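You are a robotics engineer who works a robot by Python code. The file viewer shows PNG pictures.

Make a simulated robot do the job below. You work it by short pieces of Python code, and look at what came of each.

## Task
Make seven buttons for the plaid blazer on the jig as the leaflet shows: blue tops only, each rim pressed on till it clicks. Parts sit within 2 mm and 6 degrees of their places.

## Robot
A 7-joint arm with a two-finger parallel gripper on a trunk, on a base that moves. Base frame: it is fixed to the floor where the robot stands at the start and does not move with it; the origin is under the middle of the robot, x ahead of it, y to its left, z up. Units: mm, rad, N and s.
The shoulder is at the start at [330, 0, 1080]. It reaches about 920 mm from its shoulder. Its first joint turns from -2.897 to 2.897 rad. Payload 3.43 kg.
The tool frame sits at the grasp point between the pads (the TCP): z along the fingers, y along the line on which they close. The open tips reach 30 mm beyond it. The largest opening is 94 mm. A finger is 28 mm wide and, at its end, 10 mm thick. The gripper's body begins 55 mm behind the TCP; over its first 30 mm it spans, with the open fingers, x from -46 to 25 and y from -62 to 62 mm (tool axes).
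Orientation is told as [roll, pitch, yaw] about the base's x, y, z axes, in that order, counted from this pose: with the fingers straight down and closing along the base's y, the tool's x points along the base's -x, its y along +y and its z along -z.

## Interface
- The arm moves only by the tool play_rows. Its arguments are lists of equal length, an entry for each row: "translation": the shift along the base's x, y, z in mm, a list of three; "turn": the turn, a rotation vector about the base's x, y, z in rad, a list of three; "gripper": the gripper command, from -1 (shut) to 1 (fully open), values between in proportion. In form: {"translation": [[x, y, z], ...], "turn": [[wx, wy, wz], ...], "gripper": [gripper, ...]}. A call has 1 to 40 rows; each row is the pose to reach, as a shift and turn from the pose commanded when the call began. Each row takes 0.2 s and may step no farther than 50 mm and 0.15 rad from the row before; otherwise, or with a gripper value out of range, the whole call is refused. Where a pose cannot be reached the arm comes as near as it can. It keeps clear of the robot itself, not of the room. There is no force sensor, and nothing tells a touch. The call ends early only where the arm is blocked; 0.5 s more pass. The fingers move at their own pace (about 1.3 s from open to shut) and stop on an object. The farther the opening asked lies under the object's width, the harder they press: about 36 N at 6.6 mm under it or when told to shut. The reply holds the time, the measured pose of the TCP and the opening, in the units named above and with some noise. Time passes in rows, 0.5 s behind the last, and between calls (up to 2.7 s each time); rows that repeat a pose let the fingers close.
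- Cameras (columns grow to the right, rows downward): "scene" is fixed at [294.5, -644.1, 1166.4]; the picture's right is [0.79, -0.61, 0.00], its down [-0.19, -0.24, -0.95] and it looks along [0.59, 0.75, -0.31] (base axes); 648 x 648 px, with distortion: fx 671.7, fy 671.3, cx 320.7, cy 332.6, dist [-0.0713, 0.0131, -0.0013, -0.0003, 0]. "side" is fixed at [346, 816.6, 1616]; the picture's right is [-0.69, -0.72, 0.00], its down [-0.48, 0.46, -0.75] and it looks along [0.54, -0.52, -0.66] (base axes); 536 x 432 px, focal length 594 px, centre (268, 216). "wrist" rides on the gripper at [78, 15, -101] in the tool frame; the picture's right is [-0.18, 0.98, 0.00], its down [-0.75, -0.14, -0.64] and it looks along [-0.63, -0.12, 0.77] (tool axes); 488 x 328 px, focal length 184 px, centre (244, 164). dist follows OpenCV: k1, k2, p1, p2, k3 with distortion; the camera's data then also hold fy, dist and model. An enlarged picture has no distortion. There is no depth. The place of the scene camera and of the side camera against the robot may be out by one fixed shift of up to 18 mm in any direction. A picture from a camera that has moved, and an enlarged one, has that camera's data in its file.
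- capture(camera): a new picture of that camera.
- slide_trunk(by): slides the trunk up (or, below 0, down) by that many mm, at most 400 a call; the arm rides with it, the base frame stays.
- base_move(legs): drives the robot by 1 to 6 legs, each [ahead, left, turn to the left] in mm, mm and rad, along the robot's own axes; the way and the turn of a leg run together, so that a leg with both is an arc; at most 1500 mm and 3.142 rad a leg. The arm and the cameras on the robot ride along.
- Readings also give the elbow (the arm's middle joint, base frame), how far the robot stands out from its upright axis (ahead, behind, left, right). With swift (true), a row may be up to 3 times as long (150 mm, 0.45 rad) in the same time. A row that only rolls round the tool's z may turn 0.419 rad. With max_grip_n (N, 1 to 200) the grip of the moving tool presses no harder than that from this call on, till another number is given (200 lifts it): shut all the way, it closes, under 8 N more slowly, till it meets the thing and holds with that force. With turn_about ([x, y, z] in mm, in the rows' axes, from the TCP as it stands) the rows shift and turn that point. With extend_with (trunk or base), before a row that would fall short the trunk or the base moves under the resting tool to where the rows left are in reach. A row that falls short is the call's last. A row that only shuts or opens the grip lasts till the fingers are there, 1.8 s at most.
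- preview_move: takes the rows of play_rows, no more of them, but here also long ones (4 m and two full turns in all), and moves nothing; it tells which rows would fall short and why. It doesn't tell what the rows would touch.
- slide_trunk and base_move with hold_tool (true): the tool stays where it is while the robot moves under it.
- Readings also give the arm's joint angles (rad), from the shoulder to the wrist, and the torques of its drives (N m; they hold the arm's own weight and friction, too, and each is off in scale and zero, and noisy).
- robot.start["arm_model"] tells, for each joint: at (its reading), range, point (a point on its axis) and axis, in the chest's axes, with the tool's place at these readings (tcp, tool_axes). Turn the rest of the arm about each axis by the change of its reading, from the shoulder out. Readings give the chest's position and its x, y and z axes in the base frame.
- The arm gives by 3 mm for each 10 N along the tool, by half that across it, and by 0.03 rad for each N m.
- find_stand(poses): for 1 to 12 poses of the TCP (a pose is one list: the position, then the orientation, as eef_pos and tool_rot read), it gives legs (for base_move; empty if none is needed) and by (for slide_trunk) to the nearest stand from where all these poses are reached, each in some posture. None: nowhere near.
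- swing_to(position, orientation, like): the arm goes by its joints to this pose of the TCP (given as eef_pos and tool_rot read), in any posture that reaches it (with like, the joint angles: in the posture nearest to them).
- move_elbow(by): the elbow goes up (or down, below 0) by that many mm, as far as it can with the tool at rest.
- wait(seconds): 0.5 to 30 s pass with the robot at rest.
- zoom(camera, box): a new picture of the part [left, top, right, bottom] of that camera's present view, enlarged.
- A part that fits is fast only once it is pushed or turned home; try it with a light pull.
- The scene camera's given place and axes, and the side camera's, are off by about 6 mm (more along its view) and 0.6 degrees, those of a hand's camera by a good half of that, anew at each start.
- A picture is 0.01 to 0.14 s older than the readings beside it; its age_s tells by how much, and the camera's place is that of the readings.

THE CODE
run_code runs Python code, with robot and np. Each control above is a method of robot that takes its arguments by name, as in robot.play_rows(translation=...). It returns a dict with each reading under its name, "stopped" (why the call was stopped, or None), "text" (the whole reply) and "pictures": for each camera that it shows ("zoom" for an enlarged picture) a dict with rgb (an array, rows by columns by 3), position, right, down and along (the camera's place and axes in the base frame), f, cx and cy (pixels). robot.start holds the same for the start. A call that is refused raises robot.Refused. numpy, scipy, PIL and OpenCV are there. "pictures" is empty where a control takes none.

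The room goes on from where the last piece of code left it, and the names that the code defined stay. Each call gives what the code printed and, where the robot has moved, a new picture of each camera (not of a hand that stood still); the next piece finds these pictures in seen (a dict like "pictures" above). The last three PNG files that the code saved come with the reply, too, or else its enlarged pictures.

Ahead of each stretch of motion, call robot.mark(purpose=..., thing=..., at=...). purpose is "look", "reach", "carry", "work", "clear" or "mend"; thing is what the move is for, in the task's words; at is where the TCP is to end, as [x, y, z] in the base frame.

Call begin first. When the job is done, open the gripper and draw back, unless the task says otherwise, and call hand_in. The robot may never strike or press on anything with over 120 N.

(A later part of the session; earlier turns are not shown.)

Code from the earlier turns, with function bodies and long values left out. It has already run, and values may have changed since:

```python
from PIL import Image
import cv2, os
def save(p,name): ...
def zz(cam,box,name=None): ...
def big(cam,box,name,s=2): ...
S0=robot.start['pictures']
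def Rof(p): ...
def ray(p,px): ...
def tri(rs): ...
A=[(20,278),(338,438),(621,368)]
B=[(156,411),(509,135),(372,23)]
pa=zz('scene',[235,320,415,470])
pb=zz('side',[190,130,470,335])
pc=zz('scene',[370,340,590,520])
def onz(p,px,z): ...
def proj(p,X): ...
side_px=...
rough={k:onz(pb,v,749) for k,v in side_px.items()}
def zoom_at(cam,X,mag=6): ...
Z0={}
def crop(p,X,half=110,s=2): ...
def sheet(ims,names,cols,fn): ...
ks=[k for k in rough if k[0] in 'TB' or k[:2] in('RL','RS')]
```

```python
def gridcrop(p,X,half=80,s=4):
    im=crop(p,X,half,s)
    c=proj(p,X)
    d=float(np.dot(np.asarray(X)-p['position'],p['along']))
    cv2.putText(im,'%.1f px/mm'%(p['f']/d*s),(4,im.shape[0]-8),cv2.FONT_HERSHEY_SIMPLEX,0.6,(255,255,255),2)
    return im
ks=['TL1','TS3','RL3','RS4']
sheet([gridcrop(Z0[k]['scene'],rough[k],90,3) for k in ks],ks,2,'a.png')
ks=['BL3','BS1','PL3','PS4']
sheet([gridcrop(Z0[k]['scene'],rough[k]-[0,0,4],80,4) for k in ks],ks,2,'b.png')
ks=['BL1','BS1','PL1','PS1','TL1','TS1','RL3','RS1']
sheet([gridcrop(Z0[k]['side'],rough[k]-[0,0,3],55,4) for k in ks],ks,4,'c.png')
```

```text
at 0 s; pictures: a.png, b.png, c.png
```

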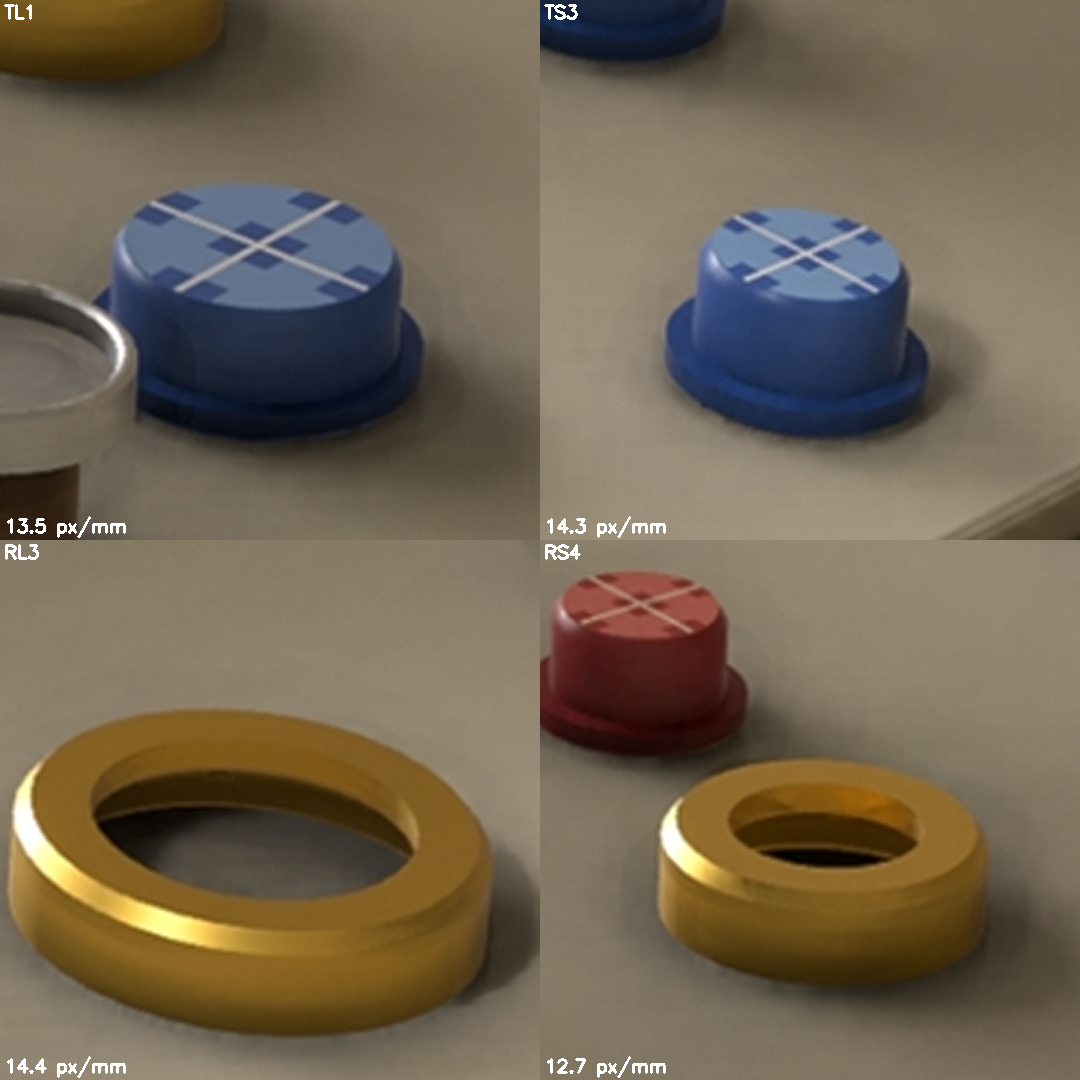

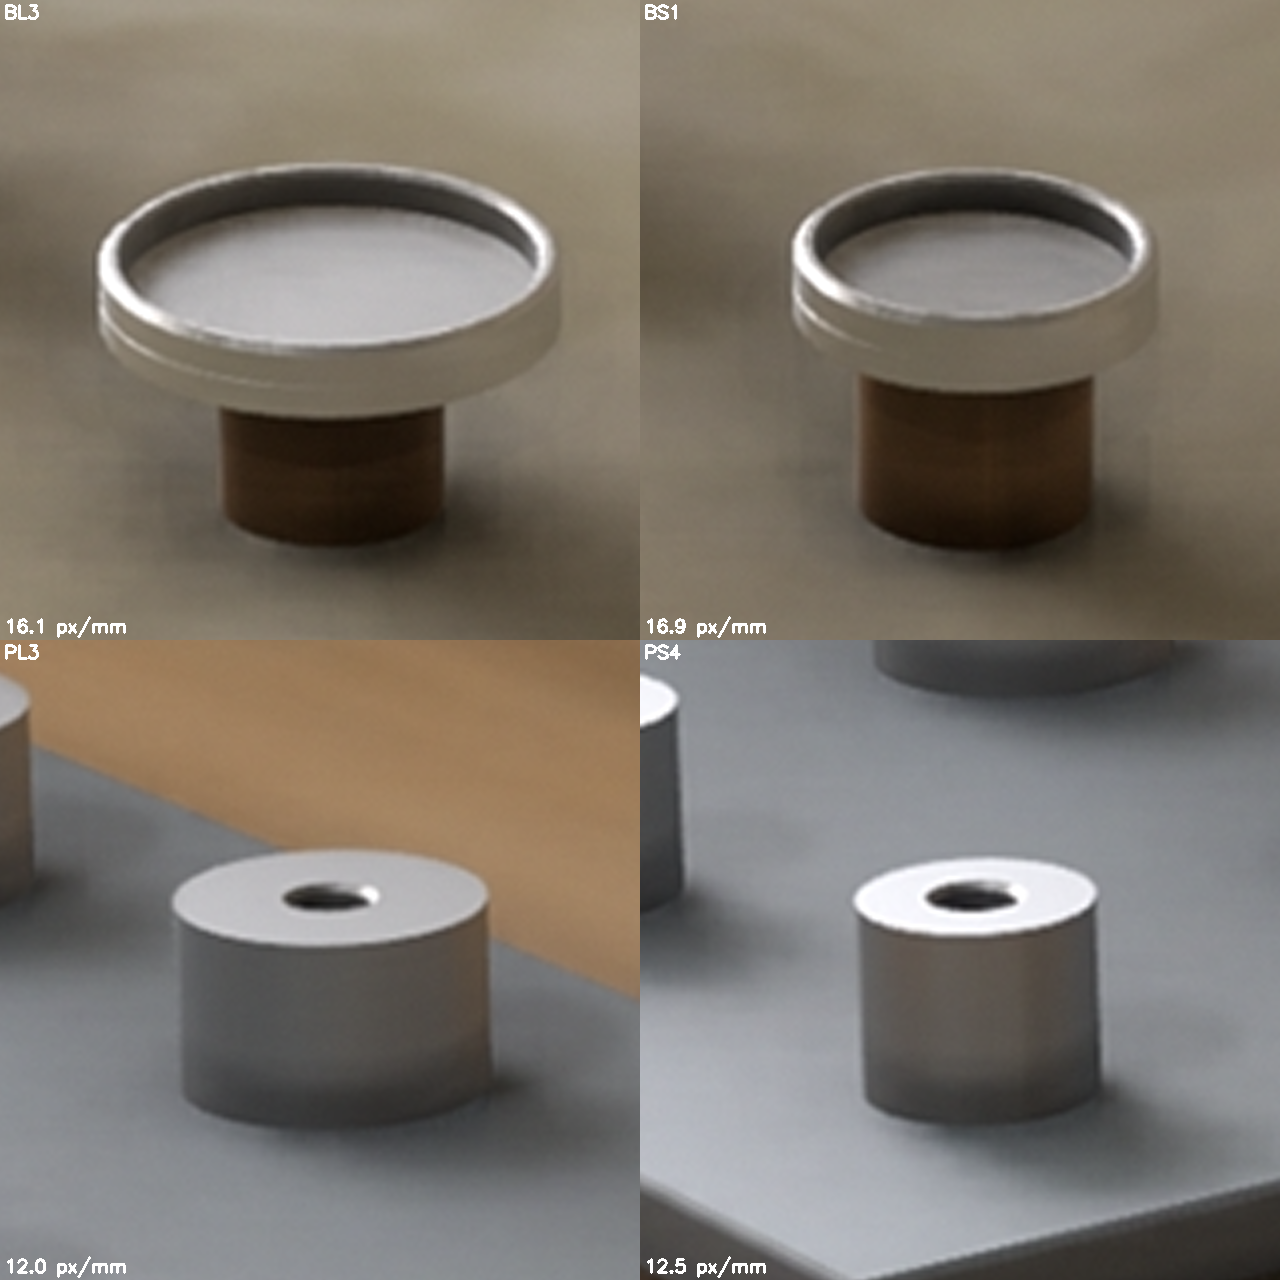

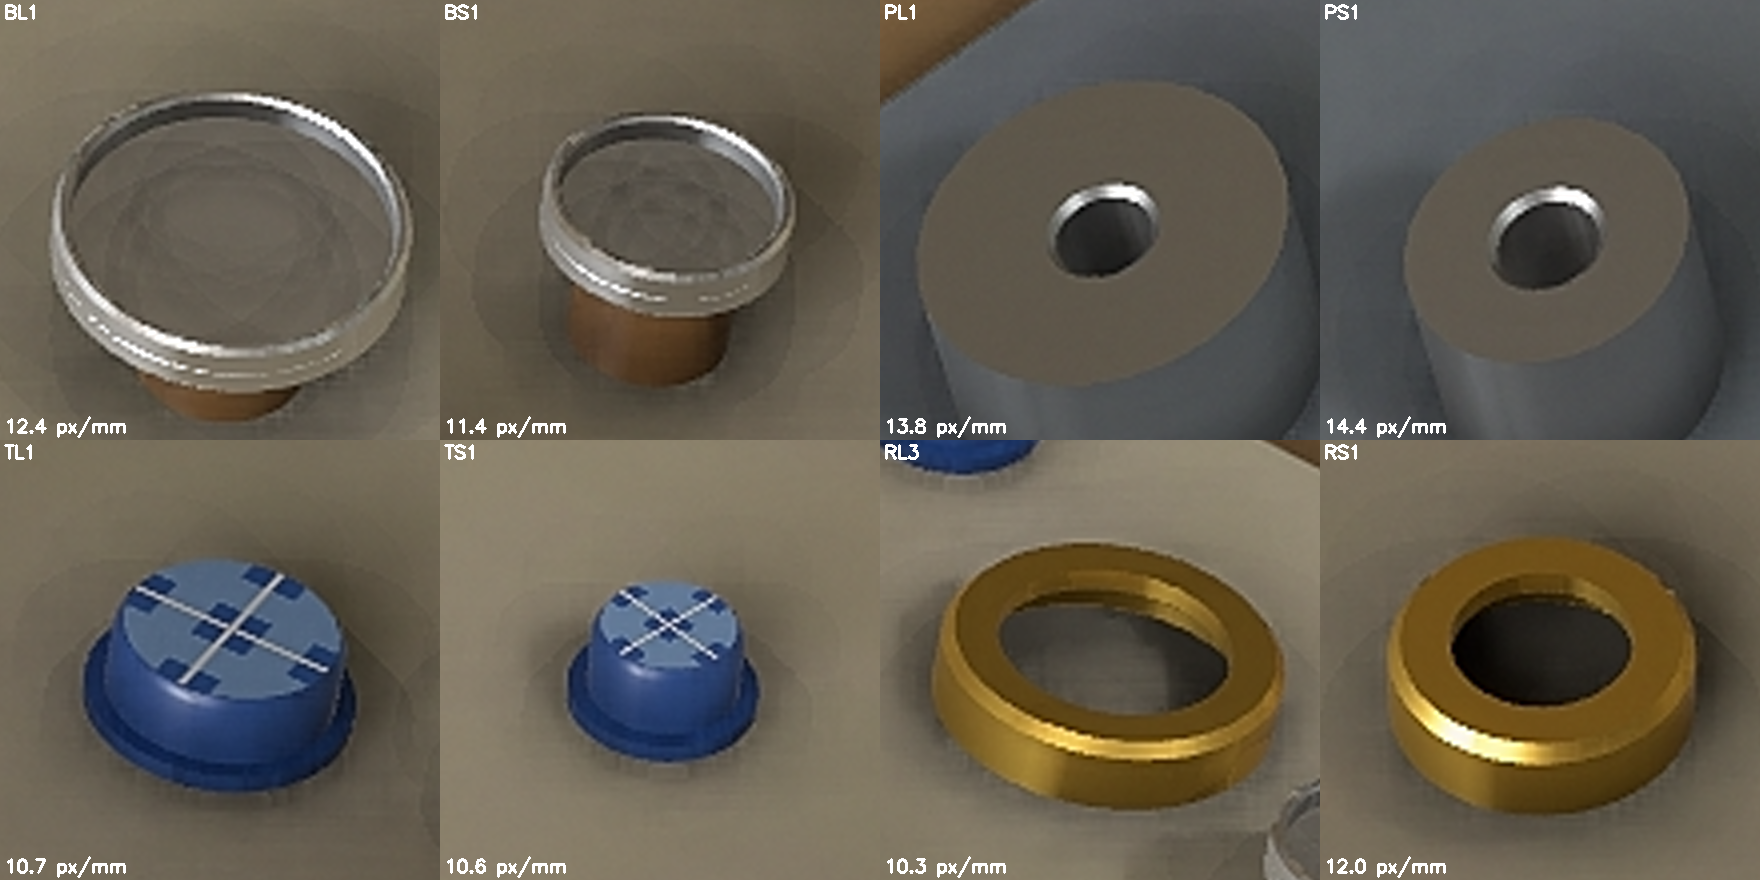

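```python
lib=r'''
import numpy as np, cv2
from scipy.optimize import least_squares
from scipy.ndimage import map_coordinates, gaussian_filter
from scipy.spatial.transform import Rotation as Rot
# features: (type, r, z or (z0,z1), arc(lo,hi deg from the near point))
def feats(kind,D):
    s=kind[1]; k=kind[0]; dr=D['dr'] if s=='L' else 0.
    if k=='P':
        R=D['P_r']+dr
        return [('c',R,0,(0,180)),('c',D['P_hole'],0,(0,80)),('s',R,(-2,-12),None)]
    if k=='B':
        R=D['B_r']+dr
        return [('c',R,-D['B_h'],(0,80)),('c',R-0.45,0.,(115,180)),('s',R,(-1,-3.5),None),('c',D['B_ri']+dr,-D['B_d'],(125,180))]
    if k=='T':
        R=D['T_r']+dr; F=D['T_f']+dr
        return [('c',D['T_p']+dr,0,(0,70)),('c',D['T_p2']+dr,0,(130,180)),('s',R,(-1.5,-5),None),('c',F,-D['T_h'],(0,80)),('s',F,(-D['T_h']+0.3,-D['T_h']+1.6),None)]
    if k=='R':
        R=D['R_r']+dr
        return [('c',D['R_i']+dr,0,(0,70)),('c',D['R_t']+dr,0,(130,180)),('s',R,(-2,-7),None),('c',R,-D['R_h'],(0,80))]
def mpts(F,C,O,ax=None,step=10):
    ax=np.array([0,0,1.]) if ax is None else ax/np.linalg.norm(ax)
    v=O-C; v=v-ax*(v@ax); dh=np.linalg.norm(v); e1=v/dh; e2=np.cross(ax,e1)
    P=[];T=[];I=[]
    for j,(t,r,z,arc) in enumerate(F):
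        if t=='c':
            a=np.arange(arc[0]+step/2,arc[1],step); a=np.radians(np.r_[a,-a])
            P.append(C+z*ax+r*(np.outer(np.cos(a),e1)+np.outer(np.sin(a),e2))); T.append(np.outer(-np.sin(a),e1)+np.outer(np.cos(a),e2))
        else:
            a0=np.arccos(min(r/dh,1)); zs=np.linspace(z[0],z[1],3); a=np.repeat([a0,-a0],3); zs=np.r_[zs,zs]
            P.append(C+np.outer(zs,ax)+r*(np.outer(np.cos(a),e1)+np.outer(np.sin(a),e2))); T.append(np.tile(ax,(6,1)))
        I+= [j]*len(P[-1])
    return np.vstack(P),np.vstack(T),np.array(I)
def pj(p,O,R,X):
    Y=(X-O)@R.T
    return np.stack([p['f']*Y[...,0]/Y[...,2]+p['cx'],p['f']*Y[...,1]/Y[...,2]+p['cy']],-1)
def prep(p,sig=0.9):
    if '_g' not in p:
        p['_g']=np.stack([gaussian_filter(np.sqrt(np.asarray(p['rgb'])[...,c].astype(np.float32)+8)*16,sig) for c in range(3)])
    return p['_g']
def profile(p,u,n,w,ds=0.5):
    g=prep(p); s=np.arange(-w-ds,w+ds*1.01,ds); tt=np.stack([-n[:,1],n[:,0]],-1)
    v=0
    for o in (-1.2,0,1.2):
        q=u[:,None,:]+o*tt[:,None,:]+s[None,:,None]*n[:,None,:]-0.5
        v=v+np.stack([map_coordinates(g[c],[q[...,1],q[...,0]],order=1,mode='nearest') for c in range(3)],-1)/3
    d=np.linalg.norm(v[:,2:]-v[:,:-2],axis=-1)/(2*ds)
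    return s[1:-1],d
def normals(p,O,R,P,T):
    u=pj(p,O,R,P); t=pj(p,O,R,P+0.05*T)-u; t/=np.linalg.norm(t,axis=1)[:,None]
    return u,np.stack([t[:,1],-t[:,0]],-1)
def edges(p,u,n,w):
    s,d=profile(p,u,n,w)
    sc=d*np.exp(-0.5*(s/(0.8*w))**2)
    ismax=np.zeros_like(d,bool); ismax[:,1:-1]=(d[:,1:-1]>=d[:,:-2])&(d[:,1:-1]>=d[:,2:])
    sc=np.where(ismax,sc,0); i=np.clip(sc.argmax(1),1,len(s)-2); k=np.arange(len(u))
    a,b,c=d[k,i-1],d[k,i],d[k,i+1]; off=np.clip(0.5*(a-c)/np.minimum(a-2*b+c,-1e-6),-1,1)
    h,wd=p['rgb'].shape[:2]
    ok=(sc.max(1)>0)&(b>2.0)&(u[:,0]>3)&(u[:,0]<wd-3)&(u[:,1]>3)&(u[:,1]<h-3)
    return u+n*(s[i]+off*0.5)[:,None],np.where(ok,np.minimum(b/6,1),0)
def coarse(p,u,n,rng):
    g=prep(p)
    if '_gx' not in p:
        p['_gx']=np.stack([cv2.Sobel(c,cv2.CV_32F,1,0)/8 for c in g],-1);p['_gy']=np.stack([cv2.Sobel(c,cv2.CV_32F,0,1)/8 for c in g],-1)
    h,w=g.shape[1:]; o=np.arange(-rng,rng+1); sc=np.zeros((len(o),len(o)))
    for q,m in zip(u,n):
        xs=np.clip(int(q[0])+o,0,w-1); ys=np.clip(int(q[1])+o,0,h-1)
        ix=np.ix_(ys,xs)
        sc+=np.minimum(np.linalg.norm(p['_gx'][ix]*m[0]+p['_gy'][ix]*m[1],axis=-1),10)
    sc=gaussian_filter(sc,1.0); j,i=np.unravel_index(sc.argmax(),sc.shape)
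    return np.array([o[i],o[j]],float)
def overlay(p,uc,us,half=80,s=4,cols=((255,0,0),(0,255,0),(0,255,255),(255,0,255))):
    im=np.asarray(p['rgb']).astype(np.uint8)
    M=np.array([[s,0,half*s-s*uc[0]+0.5*s-0.5],[0,s,half*s-s*uc[1]+0.5*s-0.5]],float)
    im=cv2.warpAffine(im,M,(int(2*half*s),int(2*half*s)),flags=cv2.INTER_CUBIC)
    for u,c in zip(us,cols*5):
        for q in u:
            z=((q-uc)*s+half*s-0.5)*16
            cv2.circle(im,(int(z[0]),int(z[1])),20,c,-1,cv2.LINE_AA,4)
    return im
'''
open('lib.py','w').write(lib); exec(lib)
D=dict(dr=3.5,P_r=9.4,P_hole=3.7,B_r=10.85,B_h=4.4,B_ri=9.5,B_d=2.2,T_r=7.2,T_f=9.0,T_p=6.4,T_p2=6.5,T_h=10.5,R_r=13.,R_i=7.5,R_t=11.9,R_h=8.)
def orth(R):
    U,_,Vt=np.linalg.svd(R); return U@Vt
CAM0={c:(np.array(S0[c]['position'],float),orth(Rof(S0[c]))) for c in ['scene','side']}
objs=[k for k in rough if k[0] in 'TBP' or k[:2] in('RL','RS')]
off0={}
for k in objs:
    for c in CAM0:
        O,R=CAM0[c];p=Z0[k][c]
        P,T,I=mpts(feats(k,D),rough[k],O); u,n=normals(p,O,R,P,T)
        off0[k,c]=coarse(p,u,n,16)
    print(k,off0[k,'scene'],off0[k,'side'])
```

```text
TL1 [-4. -8.] [ 2. -2.]
TL2 [ 4. -2.] [ 1. -4.]
TL3 [1. 0.] [ 1. -3.]
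TS1 [ 6. -2.] [ 2. -3.]
TS2 [-3. -4.] [ 3. -3.]
TS3 [-1. -5.] [ 3. -5.]
TS4 [ 6. -1.] [ 0. -4.]
RL1 [11. 10.] [3. 0.]
RL2 [3. 8.] [3. 1.]
RL3 [-5.  3.] [3. 2.]
RS1 [16.  4.] [1. 1.]
RS2 [13.  8.] [0. 1.]
RS3 [16.  6.] [-1. -1.]
RS4 [6. 5.] [4. 0.]
BL1 [ 3. -2.] [3. 7.]
BL2 [ 3. -2.] [3. 4.]
BL3 [3. 0.] [5. 2.]
BS1 [ 4. -2.] [2. 0.]
BS2 [ 4. -3.] [ 1. -1.]
BS3 [2. 0.] [ 4. -1.]
BS4 [ 1. -2.] [ 3. -2.]
PS1 [ 7. -4.] [ 4. 12.]
PS2 [ 6. -4.] [ 3. 10.]
PS3 [ 5. -5.] [3. 8.]
PS4 [ 5. -4.] [2. 8.]
PL1 [ 6. -4.] [ 3. 10.]
PL2 [ 5. -4.] [3. 8.]
PL3 [ 3. -4.] [4. 7.]
at 0 s; pictures: none, as the robot has not moved
```

```python
Dk=list(D); D0=dict(D)
def unpack(x):
    cams={}
    for i,c in enumerate(['scene','side']):
        O,R=CAM0[c]; cams[c]=(O+x[6*i:6*i+3], R@Rot.from_rotvec(x[6*i+3:6*i+6]*1e-3).as_matrix().T)
    DD={k:D0[k]+x[12+j] for j,k in enumerate(Dk)}
    b=12+len(Dk); zP,zB,zM=x[b:b+3]+[756,757,739.5]; b+=3
    pos={}
    for j,k in enumerate(objs):
        z={'P':zP,'B':zB,'T':zM+DD['T_h'],'R':zM+DD['R_h']}[k[0]]
        pos[k]=np.array([rough[k][0]+x[b+2*j],rough[k][1]+x[b+2*j+1],z])
    return cams,DD,pos
x=np.zeros(12+len(Dk)+3+2*len(objs))
def find_all(x,w,first=False):
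    cams,DD,pos=unpack(x); obs={}
    for k in objs:
        for c in cams:
            O,R=cams[c];p=Z0[k][c]
            P,T,I=mpts(feats(k,DD),rough[k] if first else pos[k],O); u,n=normals(p,O,R,P,T)
            if first: u=u+off0[k,c]
            e,wt=edges(p,u,n,w); obs[k,c]=(e,n,wt)
    return obs
def res(x,obs):
    cams,DD,pos=unpack(x); r=[]
    for (k,c),(e,n,wt) in obs.items():
        O,R=cams[c]; P,T,I=mpts(feats(k,DD),pos[k],O)
        d=((pj(Z0[k][c],O,R,P)-e)*n).sum(1)/0.4
        r.append(wt*np.sign(d)*np.sqrt(2*np.log1p(d*d/2))*0.5)
    r.append(x[:12]/np.array([4,4,4,7,7,7]*2)); r.append(x[12:12+len(Dk)]/1.0)
    return np.concatenate(r)
import time; t=time.time()
obs=find_all(x,4,True)
def res_l2(x,obs):
    cams,DD,pos=unpack(x); r=[]
    for (k,c),(e,n,wt) in obs.items():
        O,R=cams[c]; P,T,I=mpts(feats(k,DD),pos[k],O)
        r.append(wt*((pj(Z0[k][c],O,R,P)-e)*n).sum(1)/3)
    r.append(x[:12]/np.array([4,4,4,7,7,7]*2)); r.append(x[12:12+len(Dk)]/0.3)
    return np.concatenate(r)
x=least_squares(res_l2,x,args=(obs,),max_nfev=6).x
for w in (4,3,2):
    obs=find_all(x,w); sol=least_squares(res,x,args=(obs,),max_nfev=8); x=sol.x; print(w,sol.cost,time.time()-t)
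cams,D,pos=unpack(x); print(x[:12].round(2)); print({k:round(v,2) for k,v in D.items()})
for k in pos: print(k,pos[k].round(2))
def show(k,p,O,R,C,half=70,s=3,ax=None,F=None):
    P,T,I=mpts(F or feats(k,D),C,O,ax); return overlay(p,pj(p,O,R,C-[0,0,4]),[pj(p,O,R,P)],half,s)
ks=['TL1','TS2','RL2','RS1','BL1','BS3','PL1','PS4']
sheet([show(k,Z0[k]['scene'],*cams['scene'],pos[k],75,3) for k in ks],ks,4,'a.png')
sheet([show(k,Z0[k]['side'],*cams['side'],pos[k],56,4) for k in ks],ks,4,'b.png')
```

```text
4 286.8216787049375 51.38329887390137
3 209.96545451877174 82.21256589889526
2 172.1431539381065 114.90180778503418
[-1.24 -0.24 -0.03  3.18 -4.74  8.58  1.24  0.24  0.03 -0.04  0.06 -3.04]
{'dr': np.float64(3.52), 'P_r': np.float64(9.53), 'P_hole': np.float64(3.79), 'B_r': np.float64(10.75), 'B_h': np.float64(3.99), 'B_ri': np.float64(9.38), 'B_d': np.float64(1.91), 'T_r': np.float64(7.11), 'T_f': np.float64(8.7), 'T_p': np.float64(6.37), 'T_p2': np.float64(6.46), 'T_h': np.float64(9.44), 'R_r': np.float64(12.81), 'R_i': np.float64(7.62), 'R_t': np.float64(11.59), 'R_h': np.float64(7.45)}
TL1 [868.84 -85.64 756.36]
TL2 [1001.77  -68.02  756.36]
TL3 [1069.86 -190.75  756.36]
TS1 [977.55   4.82 756.36]
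TS2 [ 943.66 -155.63  756.36]
TS3 [ 911.7  -198.69  756.36]
TS4 [1052.69 -109.73  756.36]
RL1 [1088.97   29.17  754.37]
RL2 [1020.67 -154.24  754.37]
RL3 [ 875.16 -173.15  754.37]
RS1 [939.46 256.31 754.37]
RS2 [1090.41  174.04  754.37]
RS3 [1031.3   158.08  754.37]
RS4 [898.55 -34.12 754.37]
BL1 [826.94 218.34 762.73]
BL2 [828.16 155.86 762.73]
BL3 [829.42  93.32 762.73]
BS1 [830.65  30.88 762.73]
BS2 [831.87 -31.63 762.73]
BS3 [833.09 -94.11 762.73]
BS4 [ 834.32 -156.52  762.73]
PS1 [902.8  608.09 764.97]
PS2 [904.05 543.66 764.97]
PS3 [905.36 479.08 764.97]
PS4 [906.63 414.62 764.97]
PL1 [967.75 583.19 764.97]
PL2 [969.15 512.67 764.97]
PL3 [970.54 442.14 764.97]
at 0 s; pictures: a.png, b.png
```

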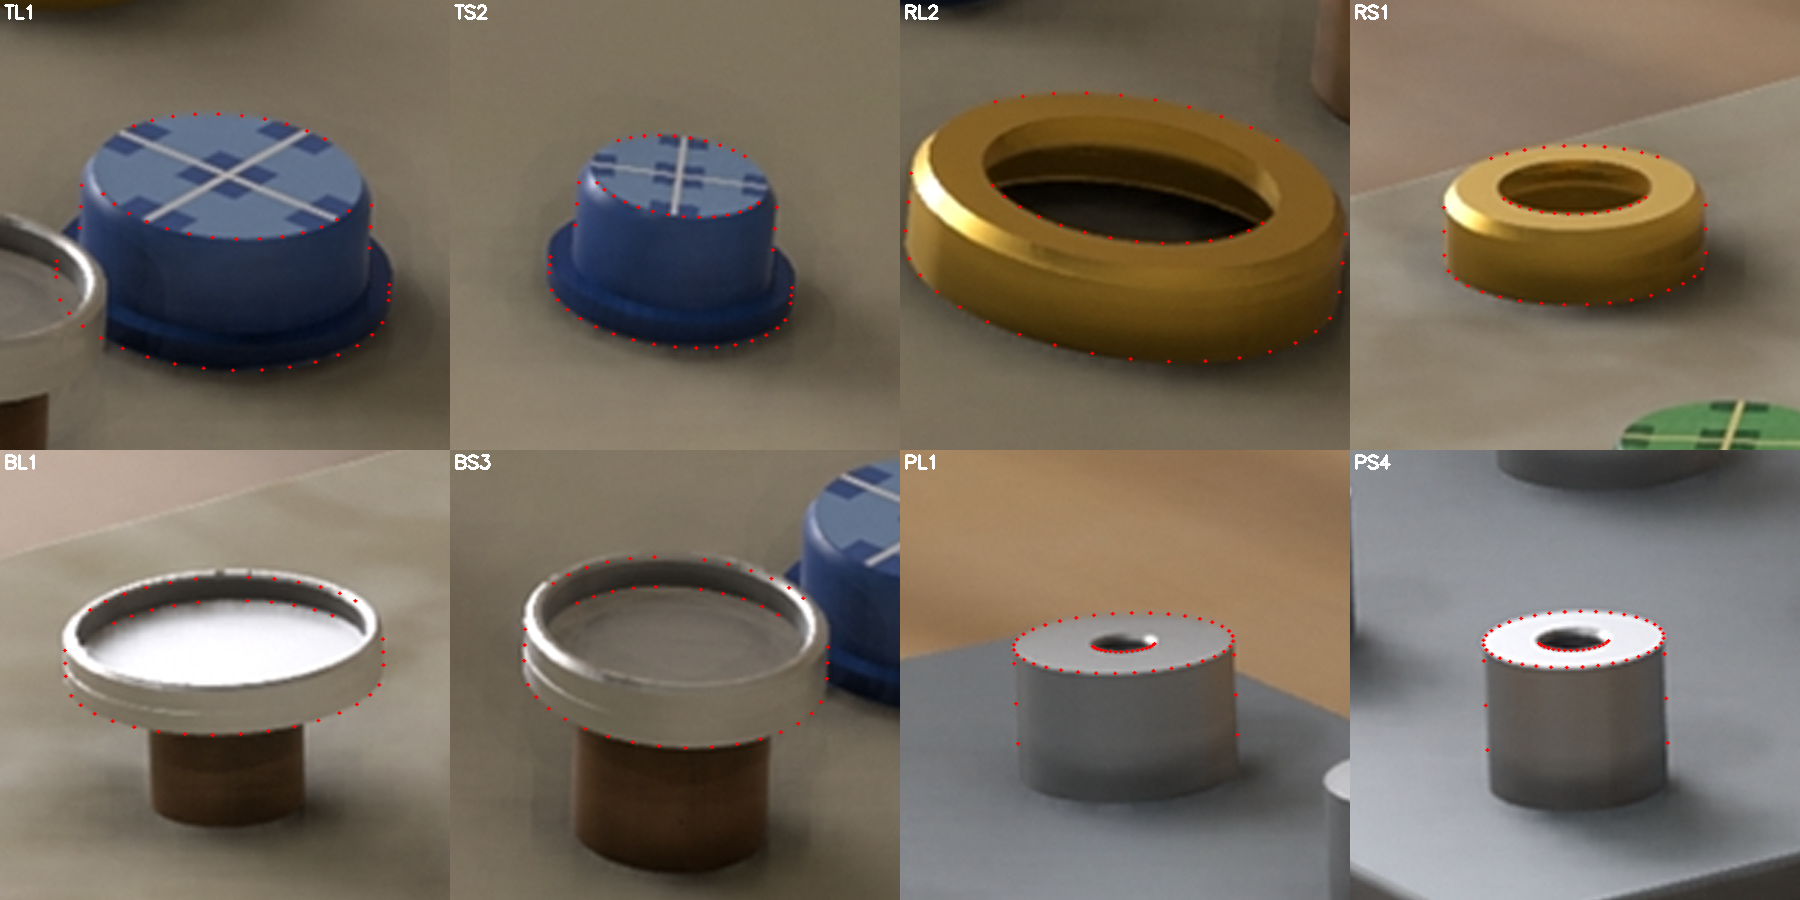

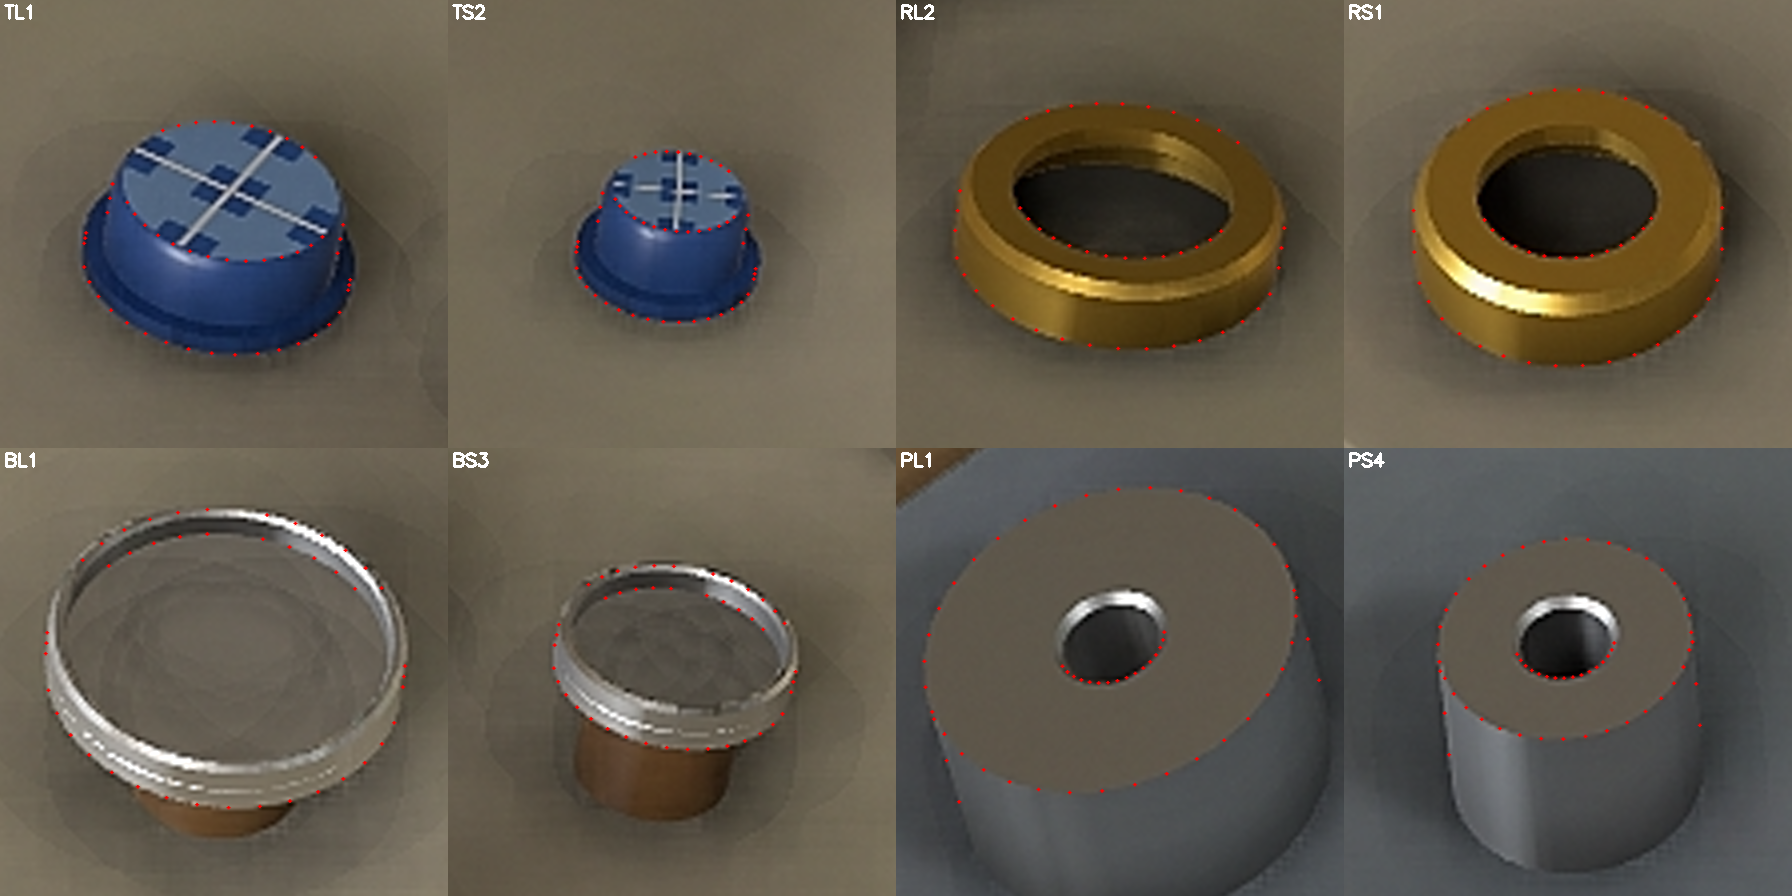

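```python
def rectify(p,O,R,C,half=12,s=12,ex=np.array([1.,0,0]),ey=np.array([0,1.,0])):
    g=(np.arange(2*half*s)+0.5)/s-half
    X=C+(-g)[:,None,None]*ex+(-g)[None,:,None]*ey   # up=+x, left=+y
    u=pj(p,O,R,X)-0.5
    return cv2.remap(np.asarray(p['rgb']).astype(np.uint8),u[...,0].astype(np.float32),u[...,1].astype(np.float32),cv2.INTER_CUBIC)
def plaid(p,O,R,C,rad):
    im=np.asarray(p['rgb'])[...,0].astype(float)
    rs=np.r_[np.linspace(-rad,-1,30),np.linspace(1,rad,30)]
    def sc(a,dx,dy):
        v=0
        for b in (a,a+np.pi/2):
            X=C+[dx,dy,0]+np.outer(rs,[np.cos(b),np.sin(b),0]); u=pj(p,O,R,X)-0.5
            v+=map_coordinates(im,[u[:,1],u[:,0]],order=1).mean()
        return v
    best=max((sc(a,dx,dy),a,dx,dy) for a in np.radians(np.arange(-45,45,2.)) for dx in (-.4,0,.4) for dy in (-.4,0,.4))
    from scipy.optimize import minimize
    r=minimize(lambda q:-sc(q[0]/10,q[1],q[2]),[best[1]*10,best[2],best[3]],method='Nelder-Mead',options=dict(initial_simplex=np.array([best[1]*10,best[2],best[3]])+np.vstack([np.zeros(3),np.eye(3)*0.15])))
    return np.degrees(r.x[0]/10),r.x[1],r.x[2]
ims=[];nm=[];PA={}
for c in cams:
    for k in objs:
        if k[0]=='T':
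            a=plaid(Z0[k][c],*cams[c],pos[k],9 if k[1]=='L' else 5.6); print(k,c,np.round(a,2)); PA.setdefault(k,[]).append(a[0])
            ims.append(rectify(Z0[k][c],*cams[c],pos[k],12,10)); nm.append(k)
sheet(ims,nm,7,'a.png')
v=pos['PL3']-pos['PL1']; print('jig angle',np.degrees(np.arctan2(v[0],-v[1])))
v=pos['PS4']-pos['PS1']; print('jig angle',np.degrees(np.arctan2(v[0],-v[1])))
for a,b in [((356,322),(104,247)),((515,381),(246,161)),((407,197),(33,113)),((577,216),(197,42))]:
    print(tri([ray(S0['scene'],a),ray(S0['side'],b)]))
poses=[list(pos[k]+[0,0,25])+[0,0,y] for k,y in [('TL3',0),('RS2',0),('RL1',0),('BL1',0),('BS4',0),('PL1',1.0),('PS1',1.0),('PL3',1.0)]]
print(robot.find_stand(poses=[[float(a) for a in q] for q in poses])['text'])
```

```text
TL1 scene [8.5  0.13 0.12]
TL2 scene [-18.81   0.14   0.12]
TL3 scene [-11.9    0.09   0.05]
TS1 scene [-3.81  0.13  0.09]
TS2 scene [35.45  0.07  0.08]
TS3 scene [-2.26  0.12  0.1 ]
TS4 scene [39.37  0.18  0.15]
TL1 side [ 8.55  0.03 -0.09]
TL2 side [-18.72   0.05  -0.13]
TL3 side [-11.97   0.04  -0.08]
TS1 side [-4.07  0.06 -0.08]
TS2 side [34.92  0.09 -0.2 ]
TS3 side [-2.35  0.05 -0.18]
TS4 side [ 4.066e+01 -1.000e-02 -1.900e-01]
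jig angle 1.1341506538246104
jig angle 1.1328492964322723
(array([1240.21088556,  439.50299526,  729.12195101]), [0.51, 0.51])
(array([1254.70493689,   14.77540014,  723.96607715]), [7.47, 7.47])
(array([1394.63838614,  447.80022649,  994.55736661]), [0.68, 0.68])
(array([1406.85614845,   24.29711962,  999.95896318]), [1.69, 1.69])
legs: [[300.0, 150.0, 0.0]]
by: 0.0
at 0 s; pictures: scene, wrist, side, a.png
```

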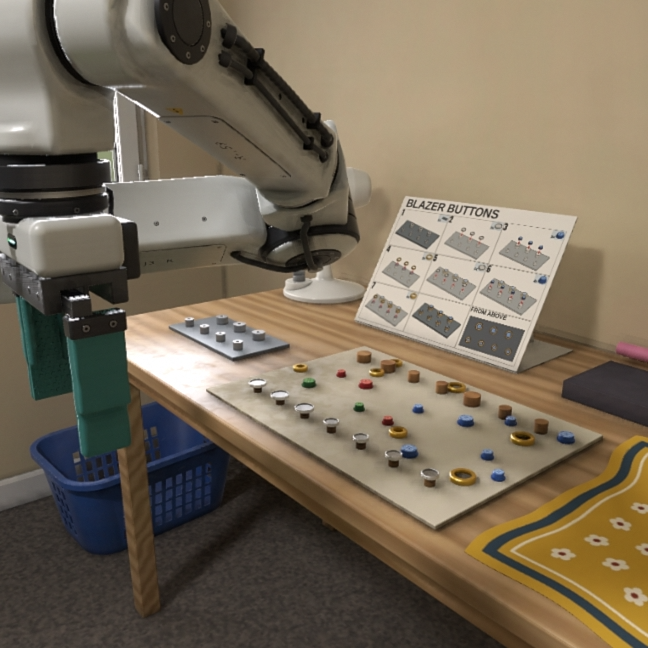

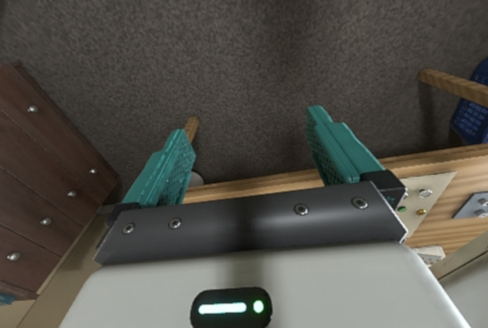

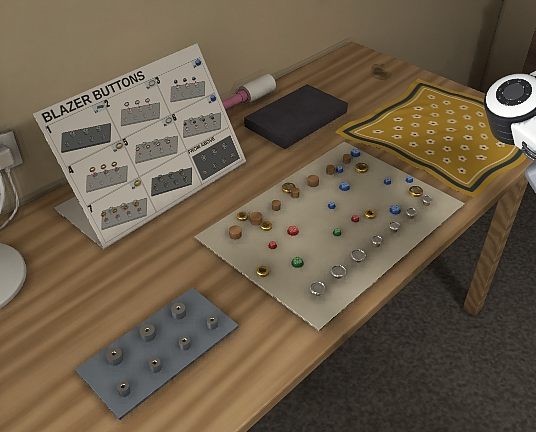

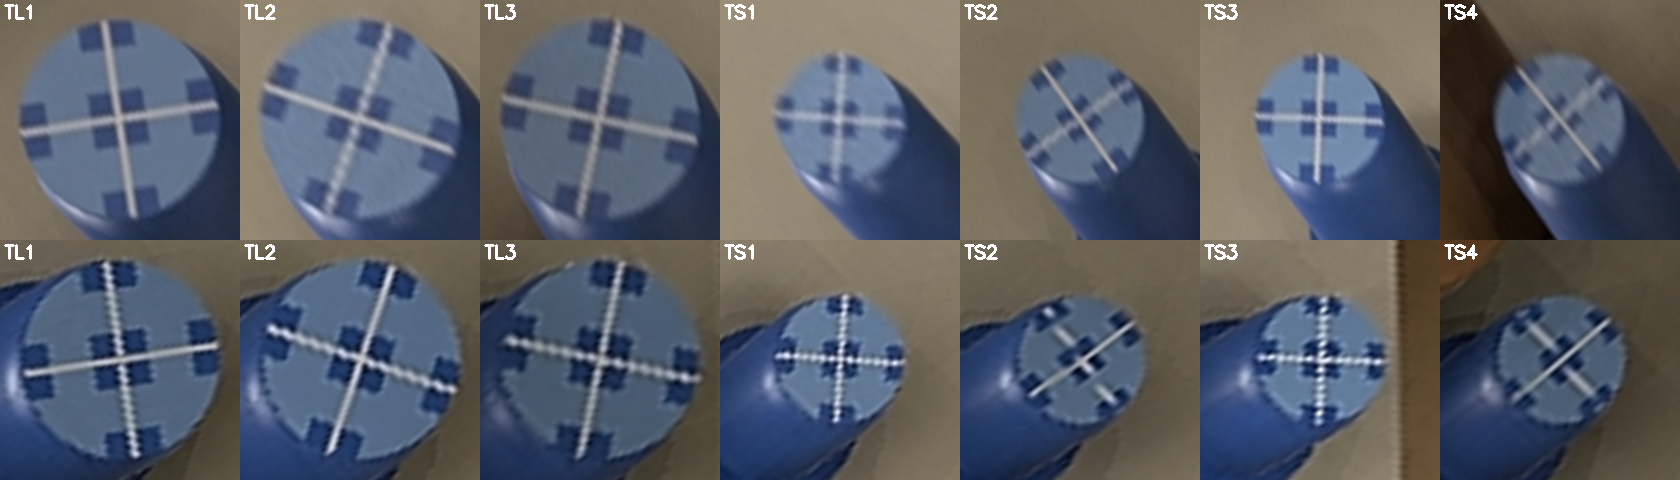

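```python
AM=robot.start['arm_model']; q0=np.array(AM['at']); RG=np.array(AM['range']); AP=np.array(AM['point']); AX=np.array(AM['axis']); AX/=np.linalg.norm(AX,axis=1)[:,None]
T0=np.array(AM['tcp']); R0=orth(np.array(AM['tool_axes']).T)
RD=np.diag([-1.,1,-1])
def fk(q):
    R=np.eye(3);t=np.zeros(3);pts=[]
    for i in range(7):
        pts.append(R@AP[i]+t)
        Ri=Rot.from_rotvec(AX[i]*(q[i]-q0[i])).as_matrix(); ti=AP[i]-Ri@AP[i]
        t=R@ti+t; R=R@Ri
    return R@T0+t,R@R0,np.array(pts)
def Rtool(rpy): return Rot.from_euler('xyz',rpy).as_matrix()@RD
def ik(X,Rt,q,ez=None):
    def f(v):
        p,R,pts=fk(v)
        m=np.minimum(v-RG[:,0],RG[:,1]-v)
        return np.r_[p-X,300*Rot.from_matrix(R@Rt.T).as_rotvec(),0.3*(v-q),10*np.maximum(0.4-m,0)]
    s=least_squares(f,np.clip(q,RG[:,0]+1e-3,RG[:,1]-1e-3),bounds=(RG[:,0],RG[:,1]),max_nfev=60)
    return s.x,np.linalg.norm(s.fun[:6])
for bx,by,bz in [(250,150,0),(250,150,80),(280,150,80),(230,150,0)]:
    sh=np.array([330+bx,by,1080+bz]); print('stand',bx,by,bz)
    q=q0.copy(); X=np.array([415+bx,-228+by,1020+bz])-sh; yw=0
    for k,y in [('BL1',0.3),('PL1',1.0),('BL3',0.2),('PL3',1.0),('TL3',0),('PS1',1.0),('RS2',0),('RL1',0)]:
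        Xn=pos[k]+[0,0,25]-sh
        for s in np.linspace(0,1,5)[1:]: q,e=ik(X+(Xn-X)*s,Rtool([0,0,yw+(y-yw)*s]),q)
        X=Xn;yw=y
        print('  ',k,q.round(2),round(e,1),(fk(q)[2][3]+sh).round())
```

```text
stand 250 150 0
   BL1 [-1.29  1.77  2.    2.38 -1.39 -1.14 -1.39] 0.1 [ 714.  493. 1137.]
   PL1 [-1.45  1.63  1.94  1.19 -1.77 -1.26 -0.69] 0.0 [ 659.  514. 1090.]
   BL3 [-0.8   1.77  2.    2.38 -1.39 -1.14 -1.78] 0.1 [ 861.  389. 1137.]
   PL3 [-1.42  1.71  1.96  1.6  -1.71 -1.18 -1.13] 0.0 [ 671.  510. 1116.]
   TL3 [ 0.02  1.55  1.84  1.09 -1.68 -1.32 -1.1 ] 0.0 [ 950.  107. 1063.]
   PS1 [-1.6   1.67  1.97  1.29 -1.78 -1.22 -0.63] 0.0 [ 602.  522. 1101.]
   RS2 [-0.8   1.63  1.91  1.5  -1.65 -1.24 -0.68] 0.0 [ 864.  391. 1088.]
   RL1 [-0.5   1.61  1.89  1.45 -1.65 -1.26 -0.93] 0.0 [ 922.  297. 1082.]
stand 250 150 80
   BL1 [-1.24  1.61  2.17  2.28 -1.18 -1.1  -1.43] 0.0 [ 731.  491. 1154.]
   PL1 [-1.41  1.52  2.03  1.09 -1.74 -1.14 -0.66] 0.0 [ 673.  509. 1125.]
   BL3 [-0.74  1.61  2.17  2.28 -1.18 -1.1  -1.82] 0.0 [ 874.  379. 1153.]
   PL3 [-1.35  1.62  2.11  1.52 -1.66 -1.04 -1.13] 0.0 [ 691.  506. 1159.]
   TL3 [ 0.06  1.43  1.9   0.99 -1.63 -1.22 -1.06] 0.0 [ 943.   93. 1096.]
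   PS1 [-1.55  1.57  2.1   1.2  -1.78 -1.08 -0.6 ] 0.0 [ 620.  520. 1142.]
   RS2 [-0.75  1.53  2.03  1.41 -1.6  -1.12 -0.66] 0.0 [ 874.  377. 1128.]
   RL1 [-0.46  1.5   1.99  1.36 -1.59 -1.15 -0.91] 0.0 [ 926.  282. 1119.]
stand 280 150 80
   BL1 [-1.32  1.56  2.17  2.37 -1.11 -1.17 -1.45] 0.1 [ 733.  501. 1136.]
   PL1 [-1.49  1.52  2.01  1.19 -1.69 -1.15 -0.69] 0.0 [ 672.  516. 1126.]
   BL3 [-0.76  1.56  2.17  2.37 -1.11 -1.18 -1.9 ] 0.1 [ 899.  384. 1135.]
   PL3 [-1.43  1.62  2.1   1.61 -1.61 -1.04 -1.16] 0.0 [ 694.  513. 1161.]
   TL3 [ 0.02  1.42  1.87  1.13 -1.56 -1.24 -1.17] 0.0 [ 974.  106. 1094.]
   PS1 [-1.63  1.58  2.09  1.28 -1.74 -1.08 -0.61] 0.0 [ 621.  522. 1145.]
   RS2 [-0.81  1.53  2.02  1.53 -1.54 -1.12 -0.74] 0.0 [ 890.  394. 1128.]
   RL1 [-0.5   1.49  1.97  1.48 -1.53 -1.16 -1.  ] 0.0 [ 949.  298. 1117.]
stand 230 150 0
   BL1 [-1.26  1.77  1.99  2.32 -1.43 -1.13 -1.35] 0.1 [ 705.  489. 1137.]
   PL1 [-1.39  1.63  1.94  1.12 -1.79 -1.26 -0.68] 0.0 [ 659.  509. 1087.]
   BL3 [-0.8   1.77  1.99  2.32 -1.43 -1.13 -1.71] 0.1 [ 839.  390. 1137.]
   PL3 [-1.37  1.7   1.97  1.54 -1.73 -1.18 -1.12] 0.0 [ 669.  505. 1114.]
   TL3 [ 0.04  1.55  1.85  1.   -1.71 -1.32 -1.03] 0.0 [ 929.   98. 1062.]
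   PS1 [-1.55  1.66  1.97  1.23 -1.8  -1.23 -0.63] 0.0 [ 602.  520. 1098.]
   RS2 [-0.76  1.62  1.91  1.41 -1.68 -1.24 -0.63] 0.0 [ 853.  380. 1086.]
   RL1 [-0.47  1.61  1.9   1.36 -1.68 -1.26 -0.87] 0.0 [ 907.  287. 1081.]
at 0 s; pictures: none, as the robot has not moved
```

```python
robot.mark(purpose='reach',thing='large button back on its stand',at=[665.,-78.,1020.])
r=robot.base_move(legs=[[250,150,0]])
print(r['text']); last=r
```

```text
time: 2.5
eef_pos: [669.1, -75.8, 1020.7]
tool_rot: [0.001, 0.003, -0.001]
gripper_width: 94.1
joint angles: [0.195, 1.539, 1.037, 2.354, -1.944, -1.962, -2.616]
joint torques: [0.04, 22.91, -6.81, -1.44, -1.33, -0.12, 0.09]
elbow: [942.1, 48.1, 1089.5]
trunk travel left (down, up): [-275.0, 335.0]
robot x, y, heading: [252.1, 151.8, -0.002]
stands out: [764.0, 450.0, 318.0, 336.0]
chest position: [584.5, 152.1, 1079.0]
chest axes: [[1.0, -0.0017, -0.0004], [0.0017, 1.0, 0.0], [0.0004, 0.0, 1.0]]
at 3 s; pictures: scene, wrist, side
```

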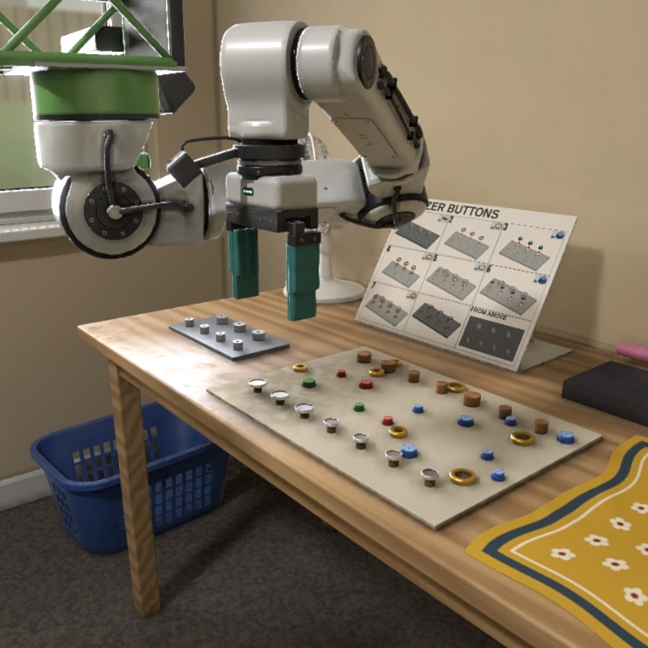

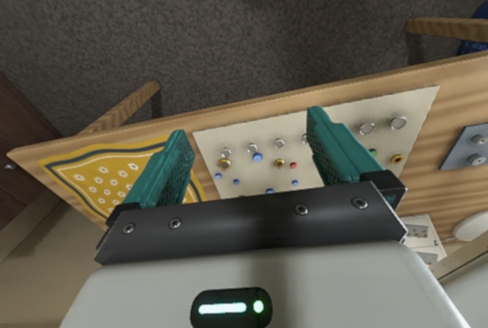

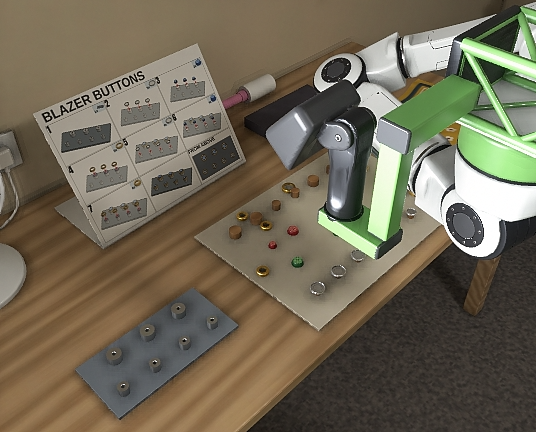

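```python
def zoomw(c,mag=6):
    w,h=488,328; bw,bh=w/mag,h/mag
    l=min(max(c[0]-bw/2,0),w-bw); t=min(max(c[1]-bh/2,0),h-bh)
    return robot.zoom(camera='wrist',box=[float(l),float(t),float(l+bw),float(t+bh)])
rr=[robot.capture(camera='wrist') for i in range(6)]
print(rr[0].keys()); print(rr[0]['text'])
for r in rr: p=r['pictures']['wrist']; print(p['position'],p['along'],p['right'],r.get('eef_pos'))
W=rr[0]['pictures']['wrist']
im=cv2.resize(np.asarray(W['rgb']).astype(np.uint8),None,fx=3,fy=3,interpolation=cv2.INTER_CUBIC)
for k in pos:
    u=proj(W,pos[k])*3; cv2.circle(im,(int(u[0]),int(u[1])),3,(255,0,0),-1)
Image.fromarray(im).save('a.png')
pf=big('scene',[220,215,330,325],'b.png')
r=robot.zoom(camera='wrist',box=[130,80,370,240]); Image.fromarray(np.asarray(r['pictures']['zoom']['rgb']).astype(np.uint8)).resize((1464,984),Image.LANCZOS).save('c.png')
```

```text
dict_keys(['stopped', 'text', 'taken', 'pictures'])
taken
[ 590.3  -59.2 1120.4] [ 0.63   -0.1193 -0.7674] [ 1.857e-01  9.826e-01 -3.000e-04] None
[ 590.3  -59.2 1120.4] [ 0.63   -0.1193 -0.7674] [ 1.857e-01  9.826e-01 -3.000e-04] None
[ 590.3  -59.2 1120.4] [ 0.63   -0.1193 -0.7674] [ 1.857e-01  9.826e-01 -3.000e-04] None
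[ 590.3  -59.2 1120.4] [ 0.63   -0.1193 -0.7674] [ 1.857e-01  9.826e-01 -3.000e-04] None
[ 590.3  -59.2 1120.4] [ 0.63   -0.1193 -0.7674] [ 1.857e-01  9.826e-01 -3.000e-04] None
[ 590.3  -59.2 1120.4] [ 0.63   -0.1193 -0.7674] [ 1.857e-01  9.826e-01 -3.000e-04] None
at 3 s; pictures: a.png, b.png, c.png
```

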